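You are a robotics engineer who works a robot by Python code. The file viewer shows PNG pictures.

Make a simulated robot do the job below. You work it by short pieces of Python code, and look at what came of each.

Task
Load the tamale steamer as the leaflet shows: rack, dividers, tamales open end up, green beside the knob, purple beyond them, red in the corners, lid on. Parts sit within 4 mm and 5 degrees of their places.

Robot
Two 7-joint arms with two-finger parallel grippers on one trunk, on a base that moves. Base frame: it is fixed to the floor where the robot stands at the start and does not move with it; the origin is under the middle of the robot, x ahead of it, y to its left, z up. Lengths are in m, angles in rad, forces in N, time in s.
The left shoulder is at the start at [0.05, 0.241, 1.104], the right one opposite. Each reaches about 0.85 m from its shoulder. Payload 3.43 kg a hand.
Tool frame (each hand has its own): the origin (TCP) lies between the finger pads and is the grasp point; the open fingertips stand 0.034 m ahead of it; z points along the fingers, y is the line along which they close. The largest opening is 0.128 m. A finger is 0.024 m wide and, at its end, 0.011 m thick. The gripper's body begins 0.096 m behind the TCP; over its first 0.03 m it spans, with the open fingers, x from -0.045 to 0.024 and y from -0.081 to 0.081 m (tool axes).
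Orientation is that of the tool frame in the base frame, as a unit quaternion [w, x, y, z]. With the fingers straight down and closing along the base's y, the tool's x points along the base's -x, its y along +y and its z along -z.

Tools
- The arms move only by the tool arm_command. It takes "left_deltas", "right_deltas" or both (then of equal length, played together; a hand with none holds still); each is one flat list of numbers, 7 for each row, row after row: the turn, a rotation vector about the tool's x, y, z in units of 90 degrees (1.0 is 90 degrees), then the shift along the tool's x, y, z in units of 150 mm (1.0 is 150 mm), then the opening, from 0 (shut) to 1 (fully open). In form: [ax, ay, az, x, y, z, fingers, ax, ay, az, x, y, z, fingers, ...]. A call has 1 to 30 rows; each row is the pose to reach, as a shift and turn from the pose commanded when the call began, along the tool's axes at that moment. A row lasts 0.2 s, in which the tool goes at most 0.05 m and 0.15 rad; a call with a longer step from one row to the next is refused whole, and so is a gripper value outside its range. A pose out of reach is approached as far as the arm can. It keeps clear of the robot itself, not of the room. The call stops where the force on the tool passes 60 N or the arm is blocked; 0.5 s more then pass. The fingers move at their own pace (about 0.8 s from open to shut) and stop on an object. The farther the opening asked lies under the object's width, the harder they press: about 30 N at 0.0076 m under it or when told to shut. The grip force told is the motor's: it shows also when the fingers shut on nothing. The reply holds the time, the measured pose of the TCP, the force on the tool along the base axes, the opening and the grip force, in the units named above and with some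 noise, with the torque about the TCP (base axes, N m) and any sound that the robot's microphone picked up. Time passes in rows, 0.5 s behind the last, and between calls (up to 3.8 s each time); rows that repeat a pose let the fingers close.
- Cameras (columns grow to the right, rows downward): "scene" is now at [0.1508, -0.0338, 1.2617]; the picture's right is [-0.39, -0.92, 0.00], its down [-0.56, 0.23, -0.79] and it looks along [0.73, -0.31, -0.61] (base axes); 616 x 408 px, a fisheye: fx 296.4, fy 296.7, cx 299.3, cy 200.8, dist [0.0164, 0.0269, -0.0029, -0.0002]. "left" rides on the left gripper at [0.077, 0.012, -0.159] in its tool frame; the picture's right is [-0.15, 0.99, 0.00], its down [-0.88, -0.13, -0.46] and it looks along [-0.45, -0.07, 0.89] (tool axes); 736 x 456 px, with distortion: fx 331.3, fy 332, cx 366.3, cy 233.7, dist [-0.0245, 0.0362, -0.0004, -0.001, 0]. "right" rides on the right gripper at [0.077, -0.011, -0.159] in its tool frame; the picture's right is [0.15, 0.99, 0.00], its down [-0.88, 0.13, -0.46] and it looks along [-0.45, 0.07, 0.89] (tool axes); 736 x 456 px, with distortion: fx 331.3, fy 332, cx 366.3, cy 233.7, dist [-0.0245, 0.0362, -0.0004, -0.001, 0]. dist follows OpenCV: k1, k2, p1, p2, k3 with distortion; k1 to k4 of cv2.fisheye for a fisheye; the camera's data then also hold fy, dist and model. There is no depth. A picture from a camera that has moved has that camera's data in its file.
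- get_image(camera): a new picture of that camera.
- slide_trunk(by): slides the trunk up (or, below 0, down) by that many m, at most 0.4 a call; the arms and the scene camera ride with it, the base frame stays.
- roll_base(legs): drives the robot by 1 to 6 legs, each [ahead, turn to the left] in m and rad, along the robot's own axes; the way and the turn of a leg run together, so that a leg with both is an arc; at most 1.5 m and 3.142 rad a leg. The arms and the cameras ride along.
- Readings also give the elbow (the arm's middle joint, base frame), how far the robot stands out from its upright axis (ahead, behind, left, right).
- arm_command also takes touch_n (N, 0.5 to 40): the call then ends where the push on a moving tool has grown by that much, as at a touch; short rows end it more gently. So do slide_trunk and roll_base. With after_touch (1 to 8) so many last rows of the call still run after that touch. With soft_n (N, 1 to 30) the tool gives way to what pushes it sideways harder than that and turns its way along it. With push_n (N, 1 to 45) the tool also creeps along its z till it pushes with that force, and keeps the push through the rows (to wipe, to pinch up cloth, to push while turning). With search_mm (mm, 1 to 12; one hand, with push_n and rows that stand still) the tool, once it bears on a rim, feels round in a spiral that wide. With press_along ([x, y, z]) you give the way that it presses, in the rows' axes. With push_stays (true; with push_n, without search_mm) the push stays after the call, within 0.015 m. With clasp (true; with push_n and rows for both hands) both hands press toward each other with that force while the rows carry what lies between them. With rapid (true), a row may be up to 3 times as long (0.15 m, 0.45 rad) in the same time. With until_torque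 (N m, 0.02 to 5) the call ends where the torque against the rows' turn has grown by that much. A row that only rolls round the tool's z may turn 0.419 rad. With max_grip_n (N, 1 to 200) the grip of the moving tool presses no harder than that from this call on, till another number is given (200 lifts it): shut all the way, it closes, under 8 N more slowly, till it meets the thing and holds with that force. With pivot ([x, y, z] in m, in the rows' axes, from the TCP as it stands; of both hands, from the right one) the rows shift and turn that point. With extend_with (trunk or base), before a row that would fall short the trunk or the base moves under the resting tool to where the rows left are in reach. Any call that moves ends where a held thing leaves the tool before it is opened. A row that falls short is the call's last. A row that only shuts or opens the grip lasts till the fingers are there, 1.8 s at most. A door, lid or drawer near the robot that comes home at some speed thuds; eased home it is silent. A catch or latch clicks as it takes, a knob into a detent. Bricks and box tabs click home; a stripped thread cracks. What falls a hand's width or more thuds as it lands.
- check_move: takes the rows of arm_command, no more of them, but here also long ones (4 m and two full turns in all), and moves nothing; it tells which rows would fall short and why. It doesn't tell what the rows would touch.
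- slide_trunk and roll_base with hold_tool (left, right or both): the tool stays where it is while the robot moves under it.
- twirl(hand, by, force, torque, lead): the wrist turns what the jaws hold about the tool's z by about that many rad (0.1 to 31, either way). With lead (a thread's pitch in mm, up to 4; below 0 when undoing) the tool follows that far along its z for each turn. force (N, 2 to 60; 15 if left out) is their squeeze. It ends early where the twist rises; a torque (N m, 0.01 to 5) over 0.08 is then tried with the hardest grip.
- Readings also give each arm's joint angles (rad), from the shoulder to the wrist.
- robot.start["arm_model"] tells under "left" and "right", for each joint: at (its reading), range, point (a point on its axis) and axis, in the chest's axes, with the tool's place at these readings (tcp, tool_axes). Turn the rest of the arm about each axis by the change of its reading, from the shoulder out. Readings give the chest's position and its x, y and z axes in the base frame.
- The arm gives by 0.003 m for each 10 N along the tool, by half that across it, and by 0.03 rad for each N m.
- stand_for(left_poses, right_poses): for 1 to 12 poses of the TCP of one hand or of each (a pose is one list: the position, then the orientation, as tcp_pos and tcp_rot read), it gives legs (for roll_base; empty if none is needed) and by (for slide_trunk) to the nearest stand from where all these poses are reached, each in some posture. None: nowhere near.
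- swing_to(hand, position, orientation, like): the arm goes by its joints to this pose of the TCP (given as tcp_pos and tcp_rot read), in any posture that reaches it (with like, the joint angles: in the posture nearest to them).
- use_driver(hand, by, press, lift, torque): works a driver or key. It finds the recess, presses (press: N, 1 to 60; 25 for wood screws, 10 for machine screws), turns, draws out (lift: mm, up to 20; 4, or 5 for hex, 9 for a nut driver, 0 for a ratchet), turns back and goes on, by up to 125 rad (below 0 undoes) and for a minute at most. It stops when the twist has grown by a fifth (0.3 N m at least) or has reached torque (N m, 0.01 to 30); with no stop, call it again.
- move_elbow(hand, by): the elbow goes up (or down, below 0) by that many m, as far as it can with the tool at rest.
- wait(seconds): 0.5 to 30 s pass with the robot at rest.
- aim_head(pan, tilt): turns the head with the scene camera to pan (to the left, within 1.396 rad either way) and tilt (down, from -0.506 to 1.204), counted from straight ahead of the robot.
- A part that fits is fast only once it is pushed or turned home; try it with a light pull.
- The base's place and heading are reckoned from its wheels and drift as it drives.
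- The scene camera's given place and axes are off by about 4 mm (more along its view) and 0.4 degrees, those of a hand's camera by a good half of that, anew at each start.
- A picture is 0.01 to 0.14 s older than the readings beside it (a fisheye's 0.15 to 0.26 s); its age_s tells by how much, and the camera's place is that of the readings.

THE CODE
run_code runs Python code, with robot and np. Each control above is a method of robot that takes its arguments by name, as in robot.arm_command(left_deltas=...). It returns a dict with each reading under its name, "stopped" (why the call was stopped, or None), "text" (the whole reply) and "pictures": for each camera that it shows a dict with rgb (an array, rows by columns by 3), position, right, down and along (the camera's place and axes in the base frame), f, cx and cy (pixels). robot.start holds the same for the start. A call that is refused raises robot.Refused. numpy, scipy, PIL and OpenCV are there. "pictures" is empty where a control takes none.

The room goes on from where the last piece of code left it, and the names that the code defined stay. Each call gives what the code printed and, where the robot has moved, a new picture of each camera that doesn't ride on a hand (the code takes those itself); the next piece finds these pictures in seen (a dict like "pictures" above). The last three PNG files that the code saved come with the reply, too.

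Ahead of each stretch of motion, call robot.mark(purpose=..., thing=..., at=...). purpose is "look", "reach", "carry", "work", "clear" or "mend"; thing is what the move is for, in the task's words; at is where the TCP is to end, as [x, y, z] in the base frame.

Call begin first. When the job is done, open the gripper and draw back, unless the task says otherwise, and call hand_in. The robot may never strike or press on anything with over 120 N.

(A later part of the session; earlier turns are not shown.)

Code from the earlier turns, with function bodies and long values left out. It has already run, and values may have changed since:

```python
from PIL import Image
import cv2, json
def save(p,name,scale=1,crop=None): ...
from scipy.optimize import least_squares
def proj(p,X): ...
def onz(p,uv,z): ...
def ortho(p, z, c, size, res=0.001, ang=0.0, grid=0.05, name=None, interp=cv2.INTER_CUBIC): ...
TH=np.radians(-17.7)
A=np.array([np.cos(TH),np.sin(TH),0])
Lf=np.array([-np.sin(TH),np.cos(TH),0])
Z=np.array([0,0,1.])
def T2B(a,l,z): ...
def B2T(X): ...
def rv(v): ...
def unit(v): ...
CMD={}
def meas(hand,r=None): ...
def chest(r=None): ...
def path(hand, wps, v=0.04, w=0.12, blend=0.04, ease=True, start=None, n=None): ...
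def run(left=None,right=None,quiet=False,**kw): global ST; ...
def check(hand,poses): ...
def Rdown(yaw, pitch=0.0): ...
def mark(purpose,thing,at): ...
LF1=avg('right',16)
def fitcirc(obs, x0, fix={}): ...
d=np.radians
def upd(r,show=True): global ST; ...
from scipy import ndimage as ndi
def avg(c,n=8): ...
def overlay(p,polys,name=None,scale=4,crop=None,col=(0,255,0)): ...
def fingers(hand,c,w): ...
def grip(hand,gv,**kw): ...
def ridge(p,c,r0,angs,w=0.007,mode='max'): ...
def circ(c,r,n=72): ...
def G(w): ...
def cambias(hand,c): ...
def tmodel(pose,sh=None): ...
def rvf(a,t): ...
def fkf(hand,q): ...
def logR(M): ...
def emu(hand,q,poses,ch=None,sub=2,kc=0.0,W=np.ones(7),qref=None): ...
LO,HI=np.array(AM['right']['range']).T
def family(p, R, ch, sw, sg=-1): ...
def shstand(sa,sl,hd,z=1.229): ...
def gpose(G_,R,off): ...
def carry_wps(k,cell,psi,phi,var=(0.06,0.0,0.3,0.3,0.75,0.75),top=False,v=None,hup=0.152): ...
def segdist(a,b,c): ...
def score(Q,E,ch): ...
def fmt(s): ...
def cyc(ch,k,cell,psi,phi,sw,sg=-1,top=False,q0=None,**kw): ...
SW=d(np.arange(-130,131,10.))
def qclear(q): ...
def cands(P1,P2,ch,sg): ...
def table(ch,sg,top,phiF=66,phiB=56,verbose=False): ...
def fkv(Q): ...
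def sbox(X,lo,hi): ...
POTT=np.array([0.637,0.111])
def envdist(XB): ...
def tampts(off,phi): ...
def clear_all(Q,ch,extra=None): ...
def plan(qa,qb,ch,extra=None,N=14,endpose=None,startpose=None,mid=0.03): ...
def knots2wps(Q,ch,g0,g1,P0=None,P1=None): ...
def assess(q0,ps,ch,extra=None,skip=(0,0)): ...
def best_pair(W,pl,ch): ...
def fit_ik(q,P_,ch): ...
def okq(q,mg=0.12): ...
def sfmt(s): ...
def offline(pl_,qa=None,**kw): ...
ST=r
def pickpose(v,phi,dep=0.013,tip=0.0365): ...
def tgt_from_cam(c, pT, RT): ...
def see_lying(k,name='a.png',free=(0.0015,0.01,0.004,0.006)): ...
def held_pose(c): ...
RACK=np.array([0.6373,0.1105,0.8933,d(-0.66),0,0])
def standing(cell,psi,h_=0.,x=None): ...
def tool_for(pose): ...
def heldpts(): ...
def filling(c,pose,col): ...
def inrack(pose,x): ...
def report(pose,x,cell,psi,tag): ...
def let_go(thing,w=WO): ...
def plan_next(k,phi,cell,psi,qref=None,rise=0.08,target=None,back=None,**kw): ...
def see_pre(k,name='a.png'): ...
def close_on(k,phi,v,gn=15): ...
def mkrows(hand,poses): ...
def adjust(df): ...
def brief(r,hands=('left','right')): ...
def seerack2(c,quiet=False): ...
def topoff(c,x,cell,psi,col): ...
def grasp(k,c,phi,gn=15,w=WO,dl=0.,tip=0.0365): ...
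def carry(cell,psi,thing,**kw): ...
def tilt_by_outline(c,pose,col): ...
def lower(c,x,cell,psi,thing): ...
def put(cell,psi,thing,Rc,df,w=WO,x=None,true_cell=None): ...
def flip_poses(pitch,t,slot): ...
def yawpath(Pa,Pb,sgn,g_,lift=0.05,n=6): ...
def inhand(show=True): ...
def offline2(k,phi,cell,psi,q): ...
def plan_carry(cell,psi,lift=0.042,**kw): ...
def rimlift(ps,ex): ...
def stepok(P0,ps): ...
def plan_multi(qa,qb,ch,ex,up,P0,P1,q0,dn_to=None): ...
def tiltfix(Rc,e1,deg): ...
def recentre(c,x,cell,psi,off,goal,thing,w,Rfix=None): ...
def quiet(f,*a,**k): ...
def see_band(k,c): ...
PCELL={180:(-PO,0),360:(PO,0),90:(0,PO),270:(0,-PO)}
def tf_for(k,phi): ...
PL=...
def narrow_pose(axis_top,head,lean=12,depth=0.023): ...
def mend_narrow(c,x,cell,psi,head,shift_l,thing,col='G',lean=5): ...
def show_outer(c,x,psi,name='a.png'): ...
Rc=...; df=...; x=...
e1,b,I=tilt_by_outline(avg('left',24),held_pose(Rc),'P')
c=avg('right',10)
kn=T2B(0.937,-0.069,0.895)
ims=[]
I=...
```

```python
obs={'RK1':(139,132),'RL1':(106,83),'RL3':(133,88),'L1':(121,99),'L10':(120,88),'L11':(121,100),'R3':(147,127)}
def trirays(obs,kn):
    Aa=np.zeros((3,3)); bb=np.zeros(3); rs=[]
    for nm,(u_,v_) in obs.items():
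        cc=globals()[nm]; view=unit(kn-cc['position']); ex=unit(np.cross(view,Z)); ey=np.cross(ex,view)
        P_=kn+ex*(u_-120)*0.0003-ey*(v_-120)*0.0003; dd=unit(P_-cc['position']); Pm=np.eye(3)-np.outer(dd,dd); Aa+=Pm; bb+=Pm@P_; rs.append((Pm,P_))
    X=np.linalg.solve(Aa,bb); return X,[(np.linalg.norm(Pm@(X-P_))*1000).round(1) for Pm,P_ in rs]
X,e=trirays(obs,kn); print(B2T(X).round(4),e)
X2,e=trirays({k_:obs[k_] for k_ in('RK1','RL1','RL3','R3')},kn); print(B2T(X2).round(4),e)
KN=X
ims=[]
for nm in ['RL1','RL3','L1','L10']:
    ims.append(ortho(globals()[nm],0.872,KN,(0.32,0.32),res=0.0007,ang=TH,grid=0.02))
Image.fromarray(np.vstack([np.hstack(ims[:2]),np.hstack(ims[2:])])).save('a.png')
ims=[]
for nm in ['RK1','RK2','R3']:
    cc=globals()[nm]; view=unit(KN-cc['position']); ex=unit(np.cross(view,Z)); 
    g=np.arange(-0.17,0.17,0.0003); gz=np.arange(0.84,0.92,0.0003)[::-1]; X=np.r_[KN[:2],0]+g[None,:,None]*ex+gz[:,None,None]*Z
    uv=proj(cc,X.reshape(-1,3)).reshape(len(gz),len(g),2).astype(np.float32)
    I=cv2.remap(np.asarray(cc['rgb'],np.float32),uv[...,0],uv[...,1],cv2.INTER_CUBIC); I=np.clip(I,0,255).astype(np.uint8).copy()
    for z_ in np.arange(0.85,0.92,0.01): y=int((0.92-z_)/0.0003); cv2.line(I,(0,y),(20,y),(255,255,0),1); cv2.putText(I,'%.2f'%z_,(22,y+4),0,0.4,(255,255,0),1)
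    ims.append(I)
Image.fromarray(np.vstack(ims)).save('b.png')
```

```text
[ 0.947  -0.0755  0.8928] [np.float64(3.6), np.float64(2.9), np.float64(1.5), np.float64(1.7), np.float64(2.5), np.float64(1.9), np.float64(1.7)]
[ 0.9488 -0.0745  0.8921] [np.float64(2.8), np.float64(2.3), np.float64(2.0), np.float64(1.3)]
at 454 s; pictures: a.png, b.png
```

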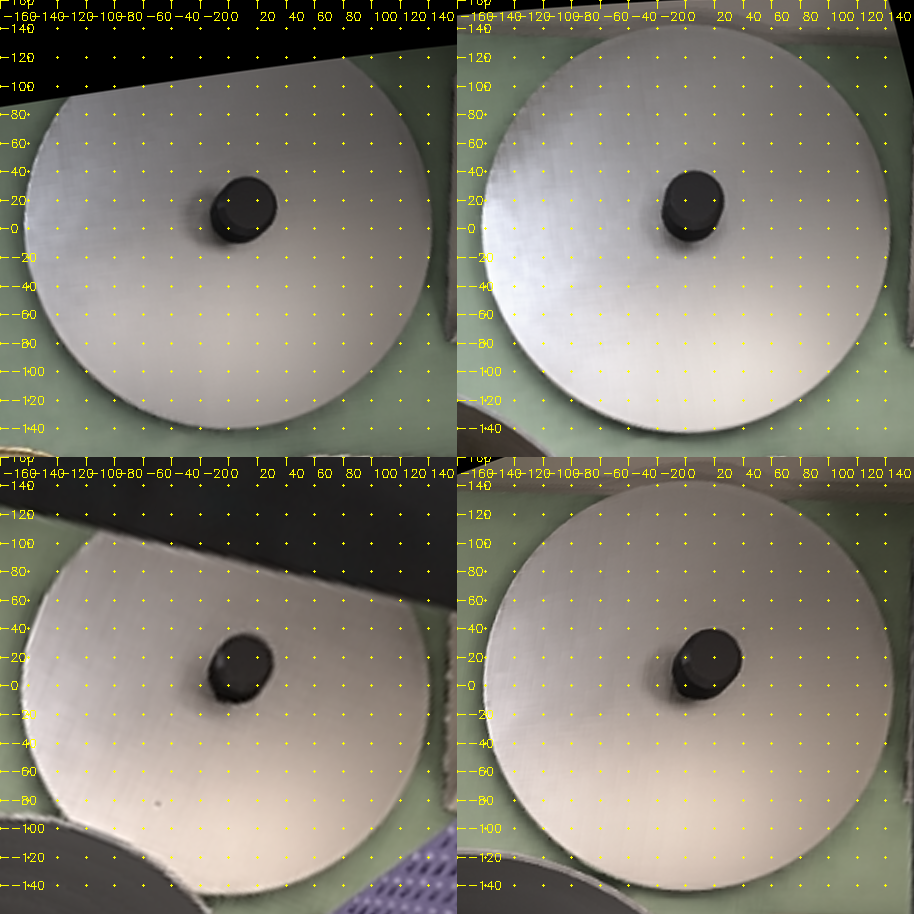

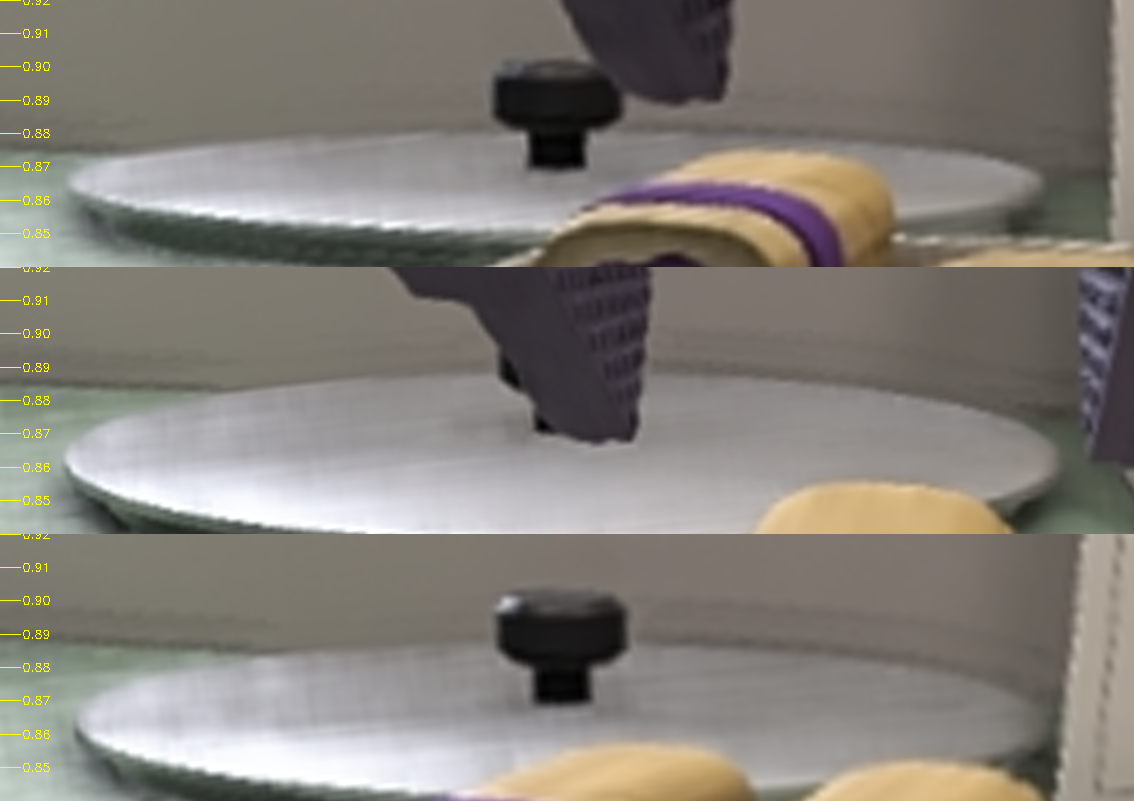

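```python
print(SW)
ch=chest(); c0,C0=ch
def chest_after(s,th,dz=0):
    f=C0[:,0]; l_=C0[:,1]
    dp=(f*np.sin(th)+l_*(1-np.cos(th)))*s/th if abs(th)>1e-6 else f*s
    return c0+dp+Z*dz,rv(Z*th)@C0
def knob_pose(K,head,lean,tipdrop=0.006):
    R=Rdown(d(head),d(lean)); return K-(0.034-0.012)*R[:,2],R
for s_,th,dz in[(0,0,0),(0,0,-0.15),(0.05,0,-0.15),(0,25,0),(0.05,25,0),(0.07,25,0),(0.05,35,0),(0.07,35,0),(0.05,25,-0.1),(0.05,25,-0.15),(0.0,25,-0.15)]:
    c2=chest_after(s_,d(th),dz); o=[]
    for lean in(15,25,35,45,55):
        P_=knob_pose(KN,0,lean); Cb=cands((P_[0]+Z*0.05,P_[1]),P_,c2,-1)
        o.append((lean,len(Cb),round(float(family(*P_,c2,SW[len(SW)//2],-1)[3]),2) if len(Cb) else None))
    print(s_,th,dz,B2T(c2[0]).round(3),o)
save(robot.start['pictures']['scene'],'a.png',2)
```

```text
[-2.2689 -2.0944 -1.9199 -1.7453 -1.5708 -1.3963 -1.2217 -1.0472 -0.8727 -0.6981 -0.5236 -0.3491 -0.1745  0.      0.1745  0.3491  0.5236  0.6981  0.8727
  1.0472  1.2217  1.3963  1.5708  1.7453  1.9199  2.0944  2.2689]
0 0 0 [0.165 0.194 1.233] [(15, 0, None), (25, 0, None), (35, 0, None), (45, 0, None), (55, 0, None)]
0 0 -0.15 [0.165 0.194 1.083] [(15, 0, None), (25, 0, None), (35, 0, None), (45, 0, None), (55, 16, 0.8)]
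0.05 0 -0.15 [0.214 0.183 1.083] [(15, 0, None), (25, 0, None), (35, 15, 0.66), (45, 15, 0.99), (55, 16, 1.18)]
0 25 0 [0.165 0.194 1.233] [(15, 0, None), (25, 19, 0.73), (35, 19, 1.03), (45, 17, 1.2), (55, 17, 1.3)]
0.05 25 0 [0.215 0.193 1.233] [(15, 19, 0.83), (25, 18, 1.13), (35, 17, 1.34), (45, 17, 1.47), (55, 16, 1.54)]
0.07 25 0 [0.235 0.193 1.233] [(15, 19, 1.0), (25, 18, 1.26), (35, 17, 1.44), (45, 17, 1.57), (55, 16, 1.63)]
0.05 35 0 [0.214 0.198 1.233] [(15, 18, 1.1), (25, 17, 1.34), (35, 17, 1.52), (45, 16, 1.63), (55, 16, 1.69)]
0.07 35 0 [0.234 0.199 1.233] [(15, 17, 1.23), (25, 17, 1.45), (35, 16, 1.61), (45, 16, 1.71), (55, 16, 1.77)]
0.05 25 -0.1 [0.215 0.193 1.133] [(15, 19, 0.89), (25, 18, 1.2), (35, 18, 1.43), (45, 17, 1.59), (55, 16, 1.7)]
0.05 25 -0.15 [0.215 0.193 1.083] [(15, 15, 0.87), (25, 16, 1.19), (35, 18, 1.43), (45, 17, 1.61), (55, 17, 1.73)]
0.0 25 -0.15 [0.165 0.194 1.083] [(15, 0, None), (25, 19, 0.81), (35, 18, 1.13), (45, 18, 1.35), (55, 18, 1.49)]
at 454 s; pictures: a.png
```

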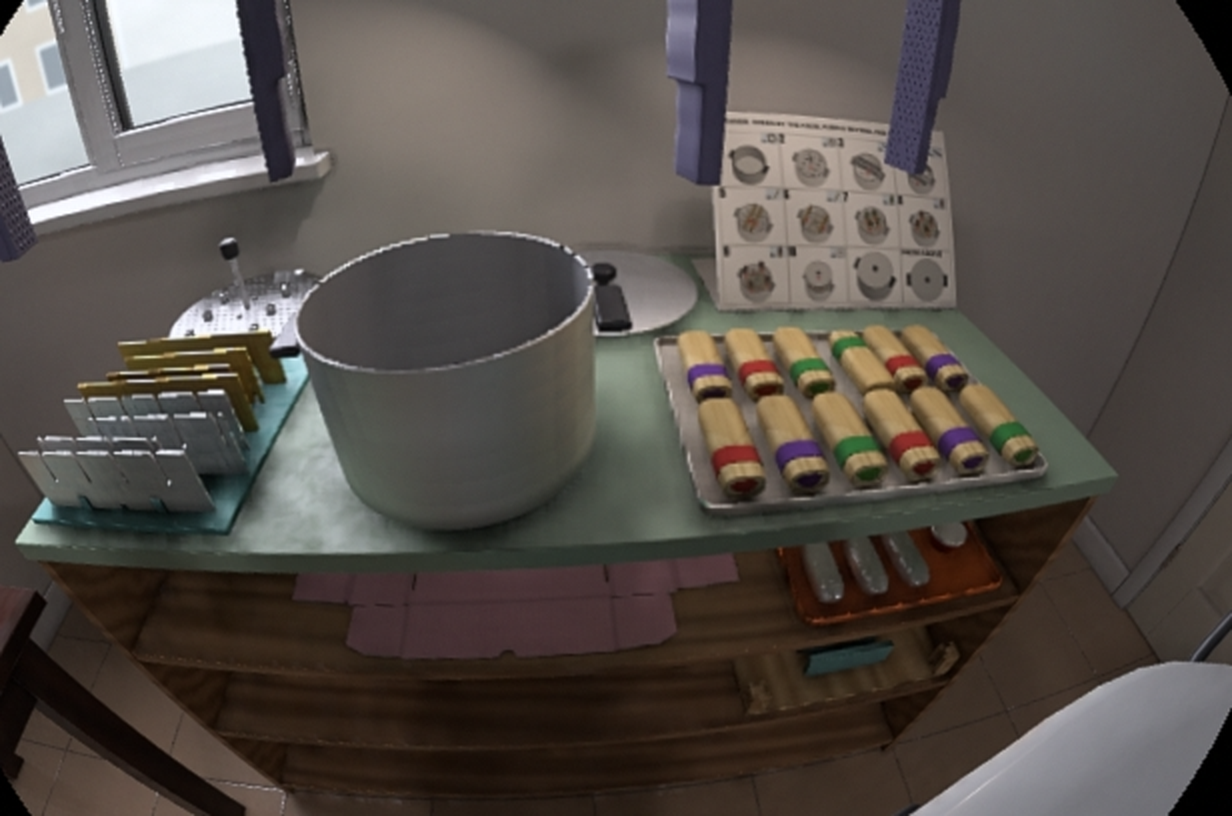

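```python
S0=robot.start['pictures']['scene']
for uv,zs in(((120,405),(0.0,0.05)),((20,300),(0.45,0.6,0.75)),((5,385),(0,0.2))):
    print(uv,[B2T(onz(S0,np.array(uv,float),z_)).round(2) for z_ in zs])
KP=T2B(*POTT[:2],1.058)
for s_,th in[(0,30),(0,35),(0,40),(0.03,35),(0.03,40),(0.0,45)]:
    c2=chest_after(s_,d(th)); o=[]
    for lean in(5,10,15,20,25):
        P_=knob_pose(KN,0,lean); Cb=cands((P_[0]+Z*0.06,P_[1]),P_,c2,-1)
        P2=knob_pose(KP,20,lean); Cc=cands((P2[0]+Z*0.05,P2[1]),P2,c2,-1)
        o.append((lean,len(Cb),round(float(family(*P_,c2,0.,-1)[3]),2) if len(Cb) else None,len(Cc)))
    print(s_,th,B2T(c2[0]).round(3),o)
print(ST['text'][-420:])
```

```text
(120, 405) [array([0.43, 0.76, 0.  ]), array([0.42, 0.73, 0.05])]
(20, 300) [array([0.66, 1.09, 0.45]), array([0.57, 0.89, 0.6 ]), array([0.47, 0.69, 0.75])]
(5, 385) [array([0.41, 1.48, 0.  ]), array([0.37, 1.25, 0.2 ])]
0 30 [0.165 0.194 1.233] [(5, 0, None, 5), (10, 0, None, 5), (15, 0, None, 5), (20, 19, 0.72, 5), (25, 18, 0.9, 5)]
0 35 [0.165 0.194 1.233] [(5, 0, None, 4), (10, 0, None, 4), (15, 19, 0.68, 5), (20, 18, 0.88, 4), (25, 18, 1.04, 4)]
0 40 [0.165 0.194 1.233] [(5, 0, None, 3), (10, 18, 0.61, 3), (15, 19, 0.84, 3), (20, 19, 1.01, 4), (25, 18, 1.14, 0)]
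0.03 35 [0.195 0.196 1.233] [(5, 19, 0.48, 4), (10, 18, 0.77, 5), (15, 18, 0.96, 5), (20, 18, 1.11, 4), (25, 17, 1.23, 0)]
0.03 40 [0.195 0.197 1.233] [(5, 18, 0.69, 3), (10, 19, 0.91, 3), (15, 18, 1.07, 3), (20, 18, 1.2, 0), (25, 18, 1.32, 0)]
0.0 45 [0.165 0.194 1.233] [(5, 18, 0.49, 3), (10, 19, 0.77, 2), (15, 18, 0.96, 2), (20, 18, 1.11, 0), (25, 17, 1.23, 0)]
9, -1.967, 1.293, 1.707, -1.672, -0.607]
right_elbow: [0.4018, -0.2429, 1.3104]
right joints allow a turn about the tool's z of: [3.665, -2.269]
trunk travel left (down, up): [-0.404, -0.003]
robot x, y, heading: [0.2163, 0.1354, -0.532]
stands out: [0.562, 0.28, 0.578, 0.3]
chest position: [0.2165, 0.1343, 1.233]
chest axes: [[0.8608, -0.509, 0.0], [0.509, 0.8608, 0.0], [0.0, 0.0, 1.0]]
head pan, tilt: [-0.25, 0.82]
at 454 s; pictures: none, as the robot has not moved
```

```python
CMD['right'][0]=meas('right')[0]-Z*0.0015
ch=chest(); q0=np.array(ST['right_joint angles']); p0,R0,g0=CMD['right']
V=(T2B(0.635,0.085,1.17),Rdown(0,d(6)),G(0.062))
ps=path('right',[(p0+Z*0.075,R0,g0),V],blend=0.015,v=0.04,w=0.135)
Qe,s=assess(q0,ps,ch,None,(5,0)); print(sfmt(s),Qe[-1].round(2))
t=check('right',ps); print(t)
if 'every' in t and s['env']>0.002 and s['err']<0.002:
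    mark('clear','purple tamale',V[0]); run(right=ps)
    c=avg('right',12); x=seerack2(c); RV1=c; xV1=x
    PL12=PL+[('P',PCELL[p_],p_) for p_ in(180,360,90,270)]
    xx=RACK if x is None else x; Lc=avg('left',12)
    cs=[circ(T2B(xx[0],xx[1],1.035+xx[2]-RACK[2]),0.138)]
    for col,cell,psi in PL12: cs+=tmodel(standing(cell,d(psi),0,xx))[:1]; print(col,np.round(cell,3),topoff(c,xx,cell,psi,col),'left',topoff(Lc,RACK,cell,psi,col))
    overlay(c,cs,'a.png',2.4,(160,0,590,370))
    u=proj(Lc,T2B(*RACK[:3])+Z*0.12).astype(int); cs=[]
    for col,cell,psi in PL12: cs+=tmodel(standing(cell,d(psi),0))[:1]
    overlay(Lc,cs,'b.png',5,(u[0]-100,u[1]-70,u[0]+100,u[1]+70))
```

```text
rows=16 m=0.22 j=6 vmax=0.14 err=0.0002 env=0.036 slf=0.156 q6=-1.51 [ 2.13  0.16 -1.8   1.35  2.05 -1.51  0.91]
every row is in reach
t=457.8  right T=[0.6348 0.0862 1.172 ] err=[-0.2  1.2  2. ] F=[-0.6  0.3  0. ] w=0.0623 gf=0.0 q=[ 2.12  0.15 -1.79  1.34  2.04 -1.53  0.9 ]
rack 10 [0.3 0.1 1.3] [-0.04  0.04  0.04] res 0.12
G [-0.058  0.   ] (array([-0.9, -0.4]), 364) left (array([-0.9, -3.3]), 332)
G [0.058 0.   ] (array([-0.3,  1. ]), 392) left (array([ 0.4, -1.9]), 368)
G [0.    0.058] (array([-0.4,  1.5]), 379) left (array([-0.1, -1.2]), 335)
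G [ 0.    -0.058] (array([-0.4, -0.3]), 380) left (array([-0. , -3.9]), 334)
R [0.058 0.058] (array([-1.9, -0.8]), 994) left (array([ 1.4, -0.4]), 348)
R [ 0.058 -0.058] (array([-0.5,  2.1]), 377) left (array([ 0.2, -1.5]), 349)
R [-0.058  0.058] (array([-1.2,  0.6]), 352) left (array([-0.9, -2. ]), 345)
R [-0.058 -0.058] (array([-1.8, -1.6]), 361) left (array([-1.4, -4.9]), 348)
P [-0.114  0.   ] (array([-3.1, -0.3]), 537) left (array([ 0., -2.]), 293)
P [0.114 0.   ] (array([-0.3,  0.1]), 350) left (array([ 0.9, -3. ]), 348)
P [0.    0.114] (array([-2.7,  0.3]), 357) left (array([-0.3,  2.8]), 803)
P [ 0.    -0.114] (array([-1.6, -0.2]), 362) left (array([-1.1, -4.3]), 322)
at 458 s; pictures: scene, a.png, b.png
```

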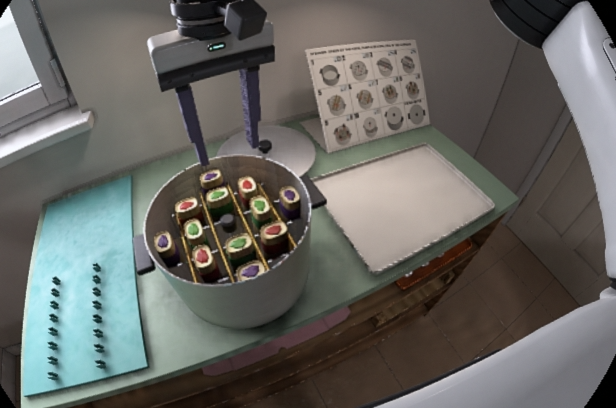

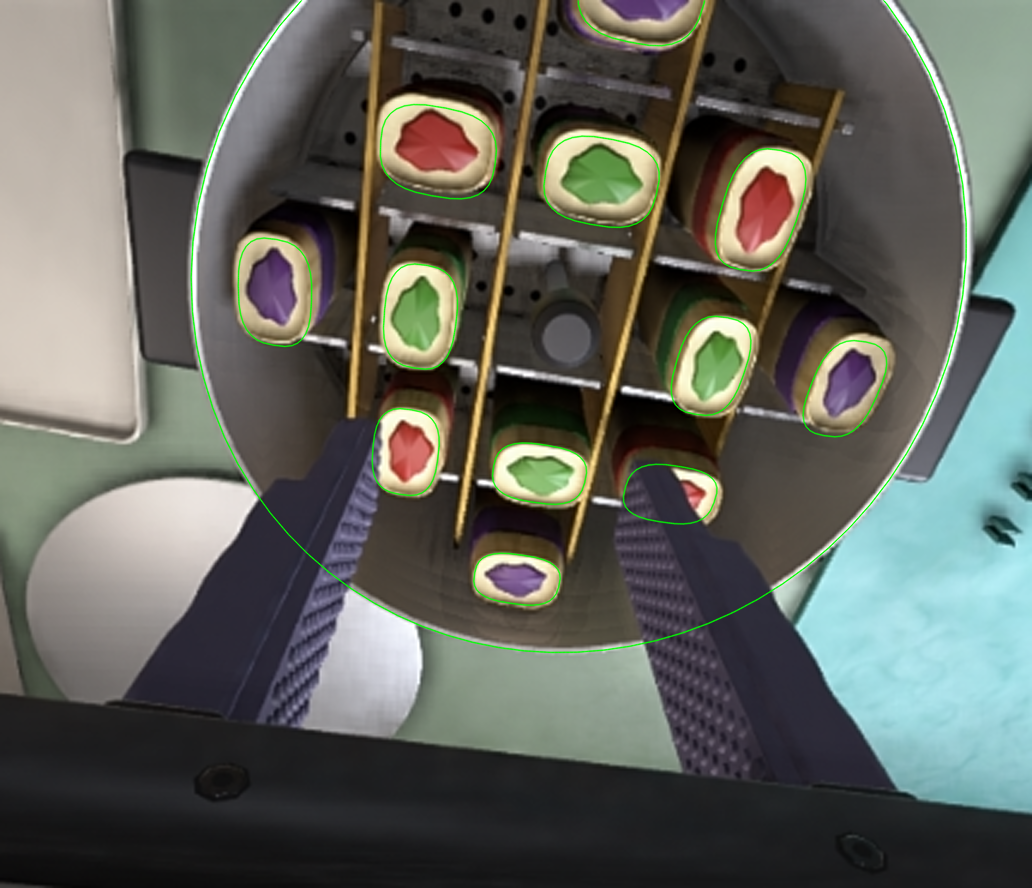

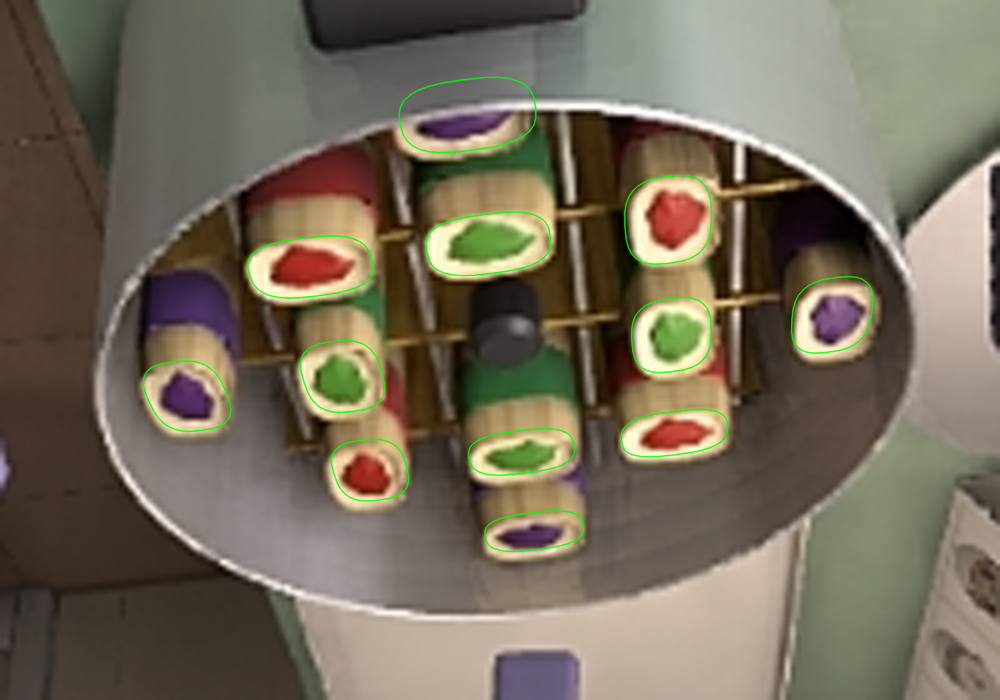

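```python
LP=T2B(0.93,-0.43,0.98); rows=[]
for nm,cc in list(globals().items()):
    if isinstance(cc,dict) and 'rgb' in cc and 'position' in cc:
        try:
            u=proj(cc,LP); D=np.linalg.norm(cc['position']-LP); H_,W_=np.asarray(cc['rgb']).shape[:2]
            if (LP-cc['position'])@np.array(cc['along'])>0 and 0<u[0]<W_ and 0<u[1]<H_: rows.append((round(D,2),nm,u.round(0),B2T(cc['position']).round(2)))
        except Exception as e: pass
for r_ in sorted(rows,key=lambda r:r[0])[:14]: print(r_)
import glob,os
print(sorted(glob.glob('*.png')))
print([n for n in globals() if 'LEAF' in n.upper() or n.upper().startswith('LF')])
```

```text
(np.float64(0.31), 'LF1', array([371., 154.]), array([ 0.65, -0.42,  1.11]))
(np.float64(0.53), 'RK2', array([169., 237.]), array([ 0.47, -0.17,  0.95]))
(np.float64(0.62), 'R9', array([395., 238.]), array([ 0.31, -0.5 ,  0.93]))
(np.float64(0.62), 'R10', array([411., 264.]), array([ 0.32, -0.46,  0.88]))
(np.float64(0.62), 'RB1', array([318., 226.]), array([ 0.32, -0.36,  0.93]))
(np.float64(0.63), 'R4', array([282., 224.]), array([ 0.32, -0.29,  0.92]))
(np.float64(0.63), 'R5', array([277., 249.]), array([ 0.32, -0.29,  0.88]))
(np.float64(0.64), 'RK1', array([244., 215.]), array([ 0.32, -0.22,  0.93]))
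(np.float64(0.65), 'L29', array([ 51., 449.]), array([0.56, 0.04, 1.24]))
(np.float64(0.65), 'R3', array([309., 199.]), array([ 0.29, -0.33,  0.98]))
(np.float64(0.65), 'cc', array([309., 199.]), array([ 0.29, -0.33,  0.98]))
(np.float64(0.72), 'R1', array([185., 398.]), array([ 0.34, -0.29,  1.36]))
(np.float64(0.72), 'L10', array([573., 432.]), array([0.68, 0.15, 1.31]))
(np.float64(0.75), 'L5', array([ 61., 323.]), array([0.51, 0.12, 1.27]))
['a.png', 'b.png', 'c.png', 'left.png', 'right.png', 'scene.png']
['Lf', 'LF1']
at 458 s; pictures: none, as the robot has not moved
```

```python
im=np.asarray(LF1['rgb']).astype(np.uint8)[::-1,::-1]
Image.fromarray(cv2.resize(im,None,fx=1.8,fy=1.8,interpolation=cv2.INTER_CUBIC)).save('a.png')
```

```text
at 458 s; pictures: a.png
```

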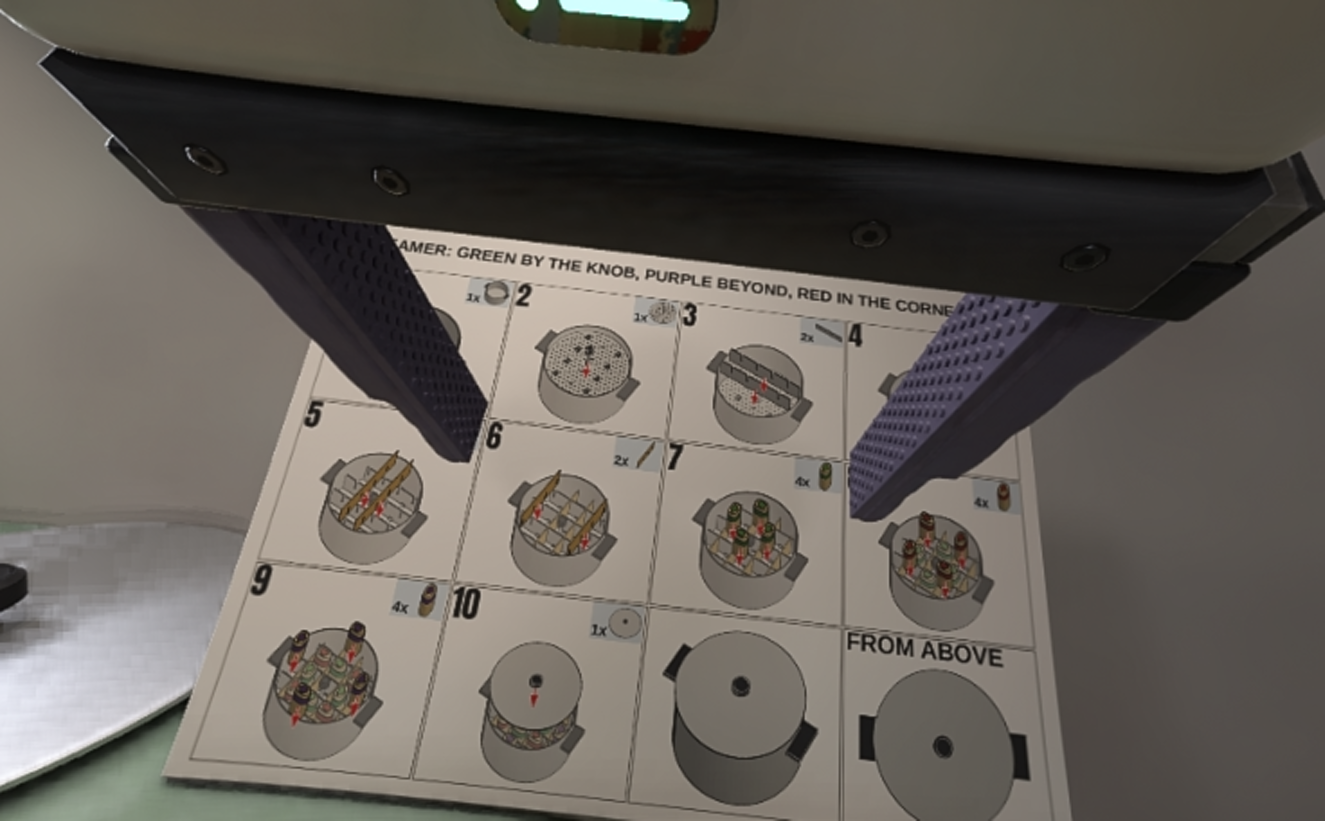

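```python
def crop(cx,cy,s=42,k=7):
    x,y=int(cx/1.8),int(cy/1.8); I=im[y-s:y+s-14,x-s+6:x+s-6].astype(np.float32)
    I=cv2.resize(I,None,fx=k,fy=k,interpolation=cv2.INTER_LANCZOS4); I=I+0.8*(I-cv2.GaussianBlur(I,(0,0),k*0.8)); return np.clip(I*1.45,0,255).astype(np.uint8)
Image.fromarray(np.hstack([crop(750,555),crop(935,570),crop(325,682)])).save('a.png')
```

```text
at 458 s; pictures: a.png
```

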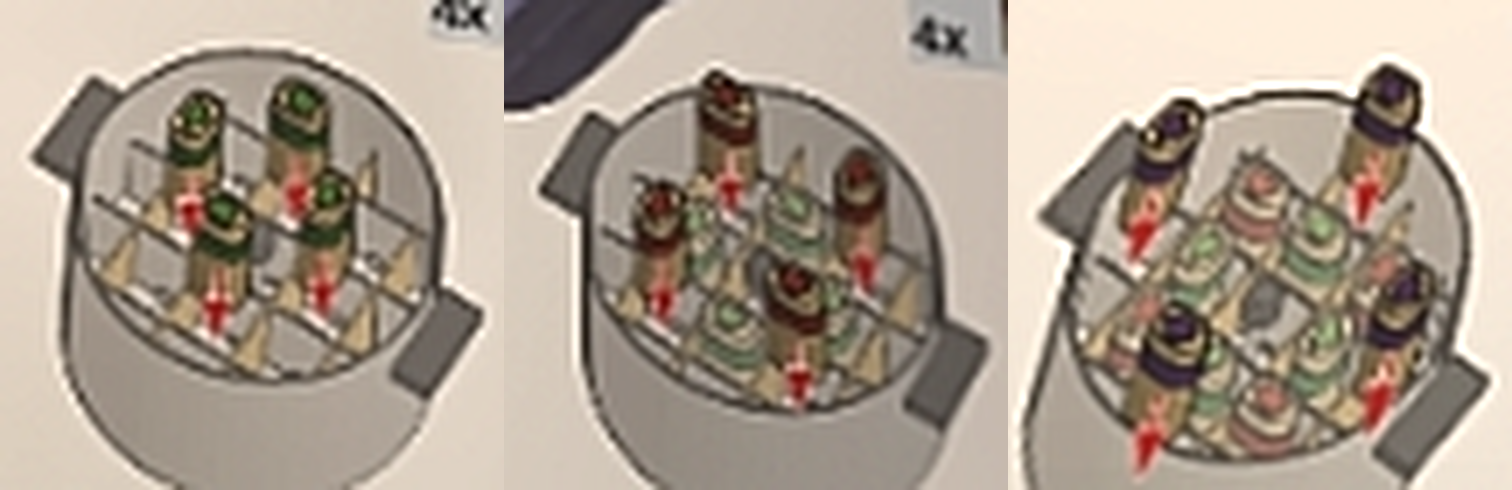

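```python
c2=chest_after(0.03,d(33))
print(len(cands(V,V,c2,-1)),[ (l_,len(cands(knob_pose(KN+Z*0.06,0,l_),knob_pose(KN,0,l_),c2,-1))) for l_ in(10,12,15,20)])
q=np.array(ST['right_joint angles'])
for f_ in np.linspace(0.1,1,10): q=fit_ik(q,V,chest_after(0.03*f_,d(33)*f_))
print(q.round(2),LO,HI)
Lpre=Lc; Spre=avg('scene',10)
mark('reach','lid',KN+Z*0.02)
r=robot.roll_base(legs=[[0.03,float(d(33))]],hold_tool='both'); print(r['stopped']); upd(r)
```

```text
4 [(10, 19), (12, 18), (15, 18), (20, 18)]
[ 2.4   0.99 -1.95  2.06  2.01 -1.65  1.36] [-1.1519 -0.4014 -2.5656  0.0349 -2.8623 -2.0071 -3.002 ] [2.9671 2.5656 2.5656 2.5133 2.8623 2.0071 3.002 ]
None
t=463.0  left T=[0.6447 0.428  1.2779] err=[0. 0. 0.] F=[-0.3  0.1 -0.4] w=0.1263 gf=0.1 q=[ 2.07  0.31 -1.62  0.94  2.37 -1.75 -1.11]
t=463.0  right T=[0.636  0.0933 1.1753] err=[0. 0. 0.] F=[-0.  -0.3 -1. ] w=0.0623 gf=0.1 q=[ 2.4   0.98 -1.94  2.05  2.01 -1.66  1.35]
[0.2424, 0.1277, 0.057] [0.2427, 0.1277, 1.2322] [-0.25, 0.82]
at 463 s; pictures: scene
```

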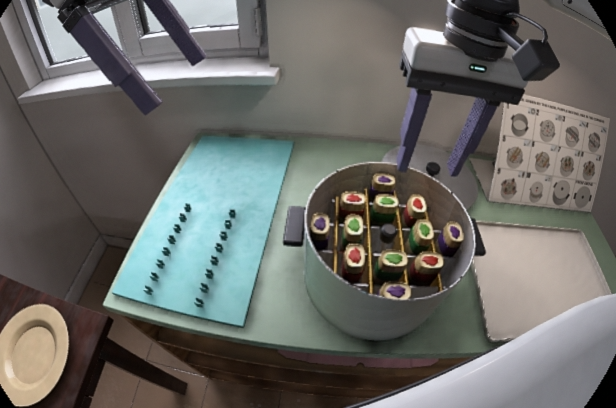

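```python
c=avg('right',12); RV2=c; Lc=avg('left',12); S=avg('scene',12)
angs=np.linspace(0,2*np.pi,120,endpoint=False)
def rimfit(cc,c0,ws=(0.016,0.006,0.004),fixr=True,z=1.035):
    x=np.r_[c0[:2],z,0.138]
    for w_ in ws:
        U=ridge(cc,x[:3],0.138,angs,w_)
        H_,W_=np.asarray(cc['rgb']).shape[:2]; U=U[(U[:,0]>2)&(U[:,0]<W_-3)&(U[:,1]>2)&(U[:,1]<H_-3)]
        for it in range(3):
            x,e=fitcirc([(cc,U)],x,{3:0.138} if fixr else {2:z}); Q=onz(cc,U,x[2]).reshape(-1,3); dd=abs(np.linalg.norm(Q[:,:2]-x[:2],axis=1)-x[3]); U=U[dd<max(0.0005,np.percentile(dd,80))]
    return x,e,U
P0=T2B(*POTT[:2],1.035)
for nm,cc in (('R before',RV1),('R after',c),('L before',Lpre),('L after',Lc),('S before',Spre),('S after',S)):
    x_,e,U=rimfit(cc,P0); print(nm,B2T(x_[:3]).round(4),round(e,2),len(U))
    if nm=='R after': PR=x_[:3].copy()
    if nm=='L after': PLf=x_[:3].copy()
    if nm=='S after': PS=x_[:3].copy()
overlay(c,[circ(PR,0.138)],'a.png',1.6)
overlay(S,[circ(PS,0.138)],'b.png',4,(280,130,520,330))
```

```text
R before [0.6371 0.1112 1.0354] 0.15 67
R after [0.6382 0.12   1.0347] 0.15 67
L before [0.6373 0.11   1.0368] 0.11 56
L after [0.6378 0.1209 1.0346] 0.1 61
S before [0.6362 0.1079 1.0264] 0.14 56
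S after [0.6397 0.118  1.03  ] 0.16 62
at 463 s; pictures: a.png, b.png
```

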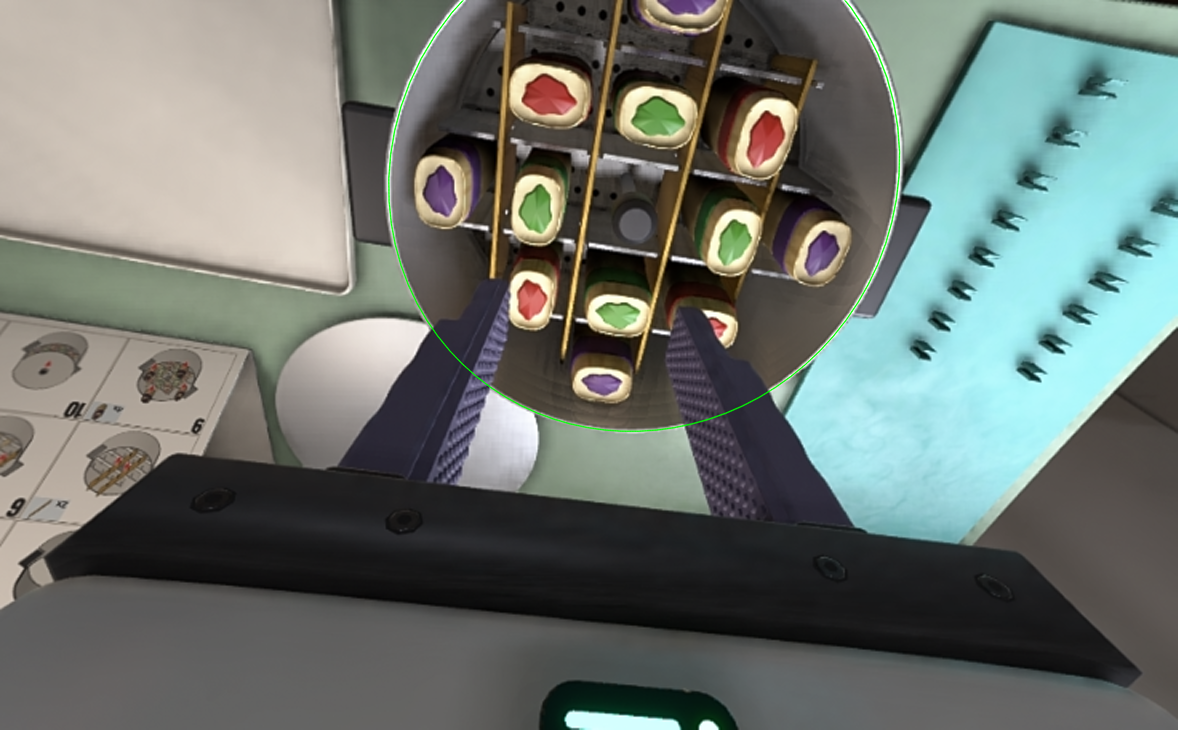

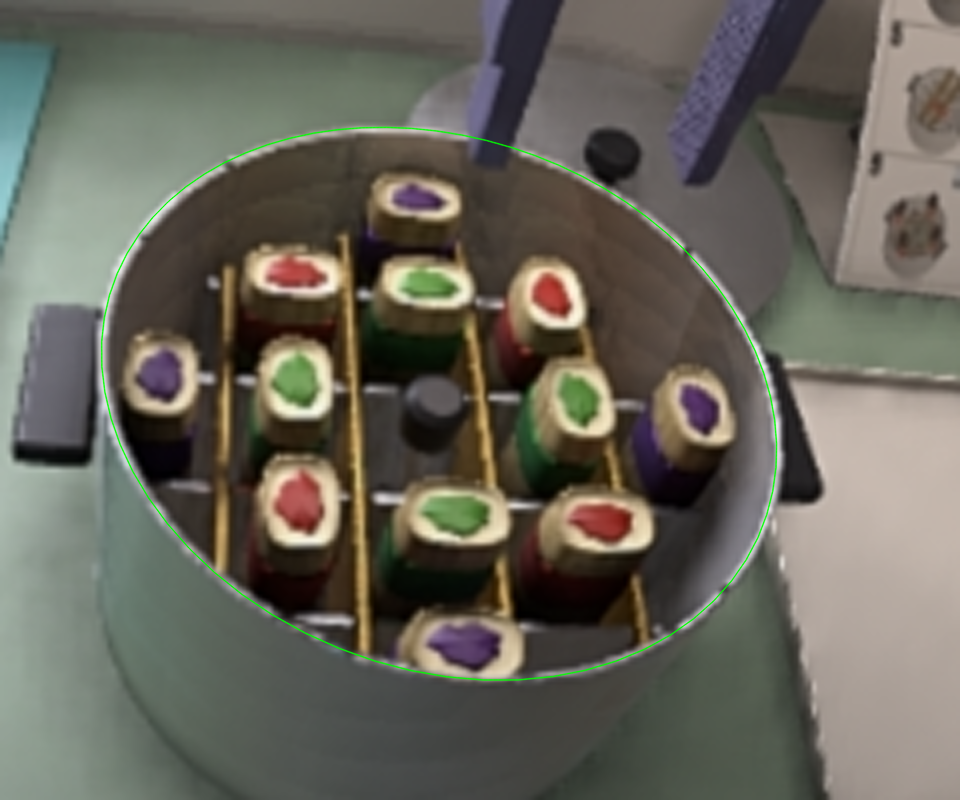

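```python
POTT_old=np.array(POTT); POTT=B2T(PR)[:2].copy()
b0=T2B(0.18,0.195,0); KN2=b0+rv(Z*d(1.1))@(KN-b0); print(B2T(KN2).round(4))
print('scene knob',B2T(onz(S,np.array([612,154])/4+[280,130]-0.375,0.8925)).round(4))
ch=chest(); q0=np.array(ST['right_joint angles']); p0,R0,g0=CMD['right']
pk,Rk=knob_pose(KN2,0,13)
pre=(pk+Z*0.06,Rk,G(0.062))
ps=path('right',[(T2B(0.85,0.0,1.13),Rdown(0,d(11)),g0),pre],blend=0.06,v=0.04,w=0.135)
Qe,s=assess(q0,ps+[(pk+Z*0.03,Rk,0),(pk,Rk,0)],ch,None,(0,4)); print(sfmt(s),Qe[-1].round(2))
t=check('right',ps+[(pk-Z*0.004+A*0.005,Rk,0)]); print(t)
if 'every' in t and s['env']>0.01 and s['err']<0.002:
    mark('reach','lid',pk); run(right=ps)
    c=avg('right',10); RP=c
    cs=[circ(KN2+Z*0.0085,0.017),circ(KN2+Z*0.0065,0.0192),circ(KN2-Z*0.008,0.0192),circ(KN2-Z*0.024,0.142)]+fingers('right',c,ST['right_grip_width'])
    overlay(c,cs,'a.png',1.8)
```

```text
[ 0.952  -0.0607  0.8928]
scene knob [ 0.9473 -0.059   0.8925]
rows=15 m=0.35 j=6 vmax=0.12 err=0.0003 env=0.07 slf=0.14 q6=-1.04 [ 1.6   0.81 -2.05  0.8   1.84 -1.04  0.33]
every row is in reach
t=466.1  right T=[ 0.9485 -0.0596  0.9749] err=[1.4 1.1 0.6] F=[-0.5  0.5 -0.6] w=0.0623 gf=0.0 q=[ 1.73  0.84 -2.05  0.86  1.82 -1.16  0.34]
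at 466 s; pictures: scene, a.png
```

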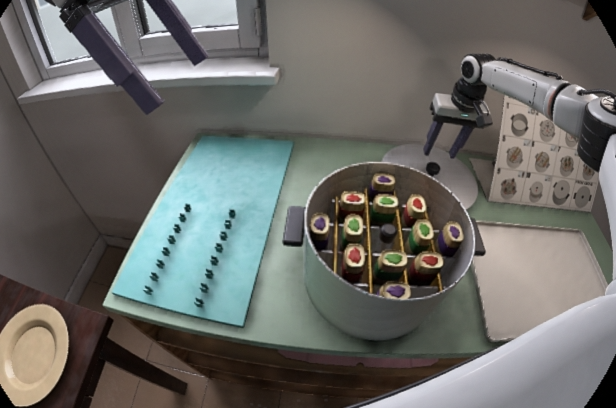

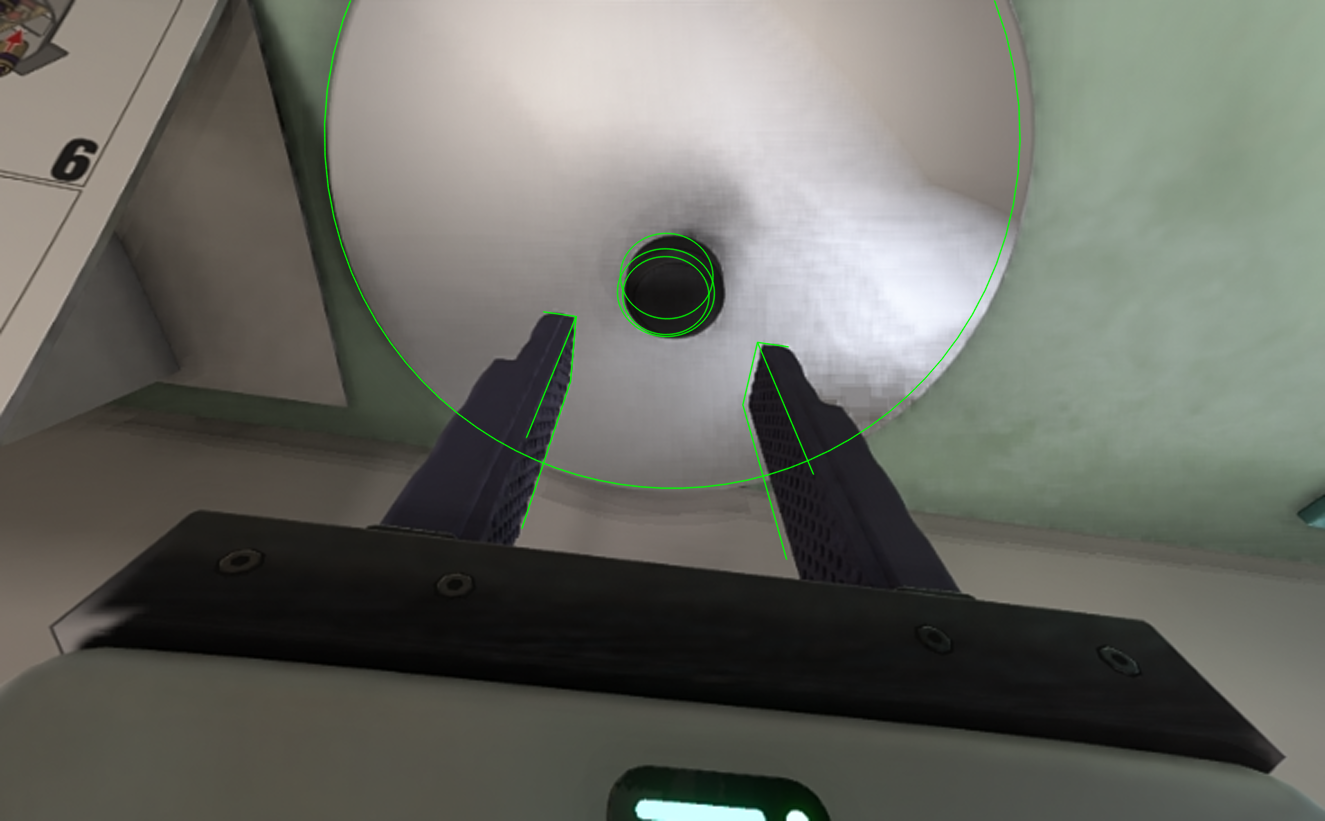

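```python
from scipy.spatial import ConvexHull
def knob_blob(c,K):
    u=proj(c,K); I=np.asarray(c['rgb'],np.float32).mean(2); x0,y0=int(u[0])-60,int(u[1])-60
    P_=cv2.resize(I[y0:y0+120,x0:x0+120],None,fx=4,fy=4,interpolation=cv2.INTER_CUBIC)
    m=P_<0.5*(np.median(P_[220:260,220:260])+np.percentile(P_,40))*0.85; lab,n=ndi.label(m); m=ndi.binary_fill_holes(lab==lab[240,240])
    yy,xx=np.nonzero(m); return np.array([(xx.mean()+0.5)/4-0.5+x0,(yy.mean()+0.5)/4-0.5+y0]),m.sum()/16,m
def knob_model(c,K,r=0.0193):
    U=proj(c,np.r_[circ(K+Z*0.0085,r-0.002),circ(K+Z*0.0065,r),circ(K-Z*0.0075,r),circ(K-Z*0.0095,r-0.002)]); H=U[ConvexHull(U).vertices].astype(np.float32); M=cv2.moments(H)
    return np.array([M['m10'],M['m01']])/M['m00'],M['m00']
ub,ab,m=knob_blob(c,KN2)
r_=least_squares(lambda v:knob_model(c,KN2+A*v[0]+Lf*v[1])[0]-ub,[0,0],x_scale=1e-3,diff_step=None,jac='3-point')
v=np.zeros(2)
for it in range(4):
    f0=knob_model(c,KN2+A*v[0]+Lf*v[1])[0]; J=np.c_[[(knob_model(c,KN2+A*(v[0]+e_[0])+Lf*(v[1]+e_[1]))[0]-f0)/1e-3 for e_ in np.eye(2)*1e-3]].T; v=v+np.linalg.solve(J,ub-f0)
K3=KN2+A*v[0]+Lf*v[1]; print(v*1000,B2T(K3).round(4),ab,knob_model(c,K3)[1])
cs=[circ(K3+Z*0.0065,0.0193),circ(K3-Z*0.0075,0.0193),circ(K3-Z*0.024,0.142)]
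overlay(c,cs,'a.png',2.8,(160,0,600,300))
print(B2T(cambias('right',c)[0]))
```

```text
[0.1263 3.4566] [ 0.9522 -0.0573  0.8928] 2544.6875 2477.508170545101
[ 0.0018  0.0003 -0.001 ]
at 466 s; pictures: a.png
```

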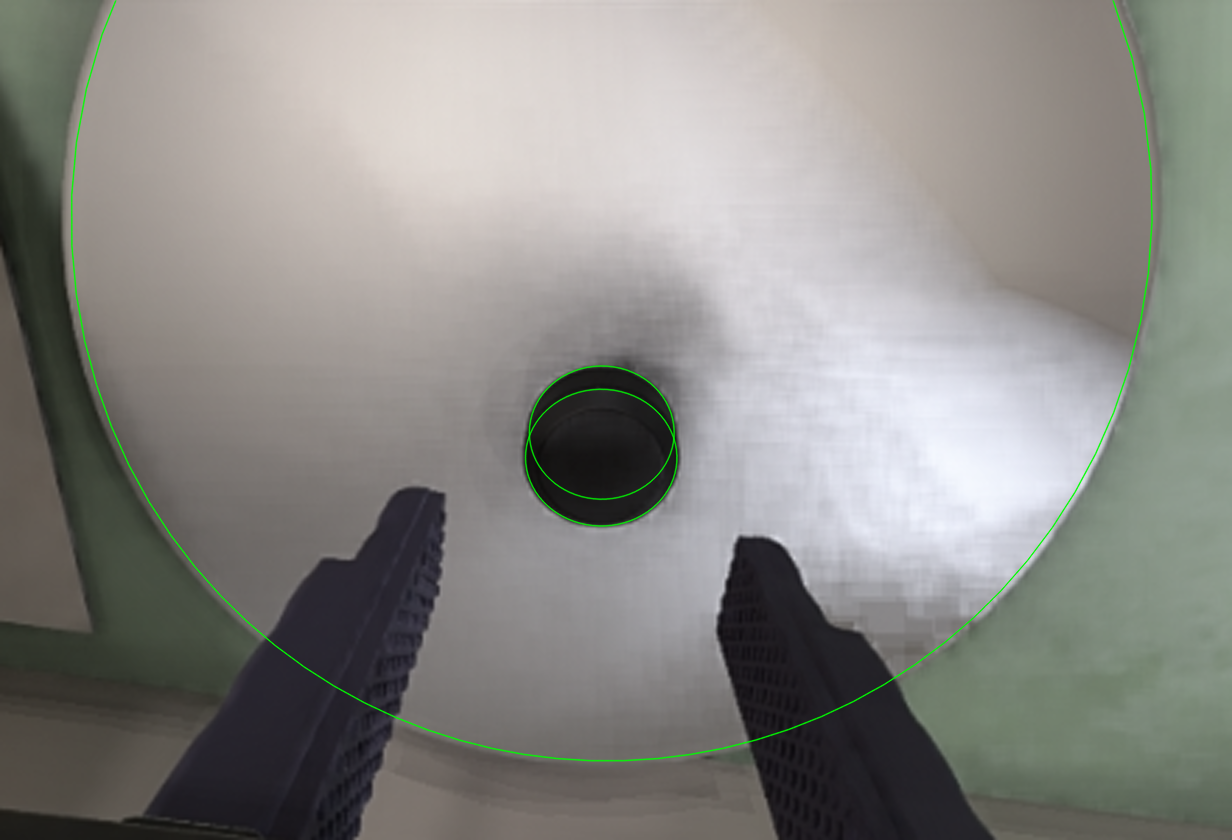

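```python
K3=K3+Z*0.0015-A*0.0007
pT,RT=knob_pose(K3,0,13); p,R=tgt_from_cam(c,pT,RT); p0,R0,g0=CMD['right']
r=run(right=path('right',[(np.r_[p[:2],p0[2]-0.015],R,G(0.056)),(p,R,G(0.05))],v=0.016,blend=0.004),quiet=True)
F_=B2T(r['right_force']); print('down F',F_.round(1))
if abs(F_).max()<3:
    grip('right',0,max_grip_n=45)
    print(ST['right_force'],ST['right_torque'])
    c=avg('right',10); RG=c
    cs=[circ(K3+Z*0.0065,0.0195),circ(K3-Z*0.0075,0.0195),circ(K3-Z*0.022,0.142)]+fingers('right',c,ST['right_grip_width'])
    overlay(c,cs,'a.png',1.8)
```

```text
down F [ 0.8 -0.2  0.1]
t=469.0  right T=[ 0.9449 -0.057   0.9181] err=[0.1 0.5 1.4] F=[-0.3  0.7  0.4] w=0.0395 gf=30.2 q=[ 1.61  0.83 -2.03  0.85  1.79 -1.05  0.38]
[-0.1, 0.8, 0.4] [0.02, 0.05, -0.01]
at 469 s; pictures: scene, a.png
```

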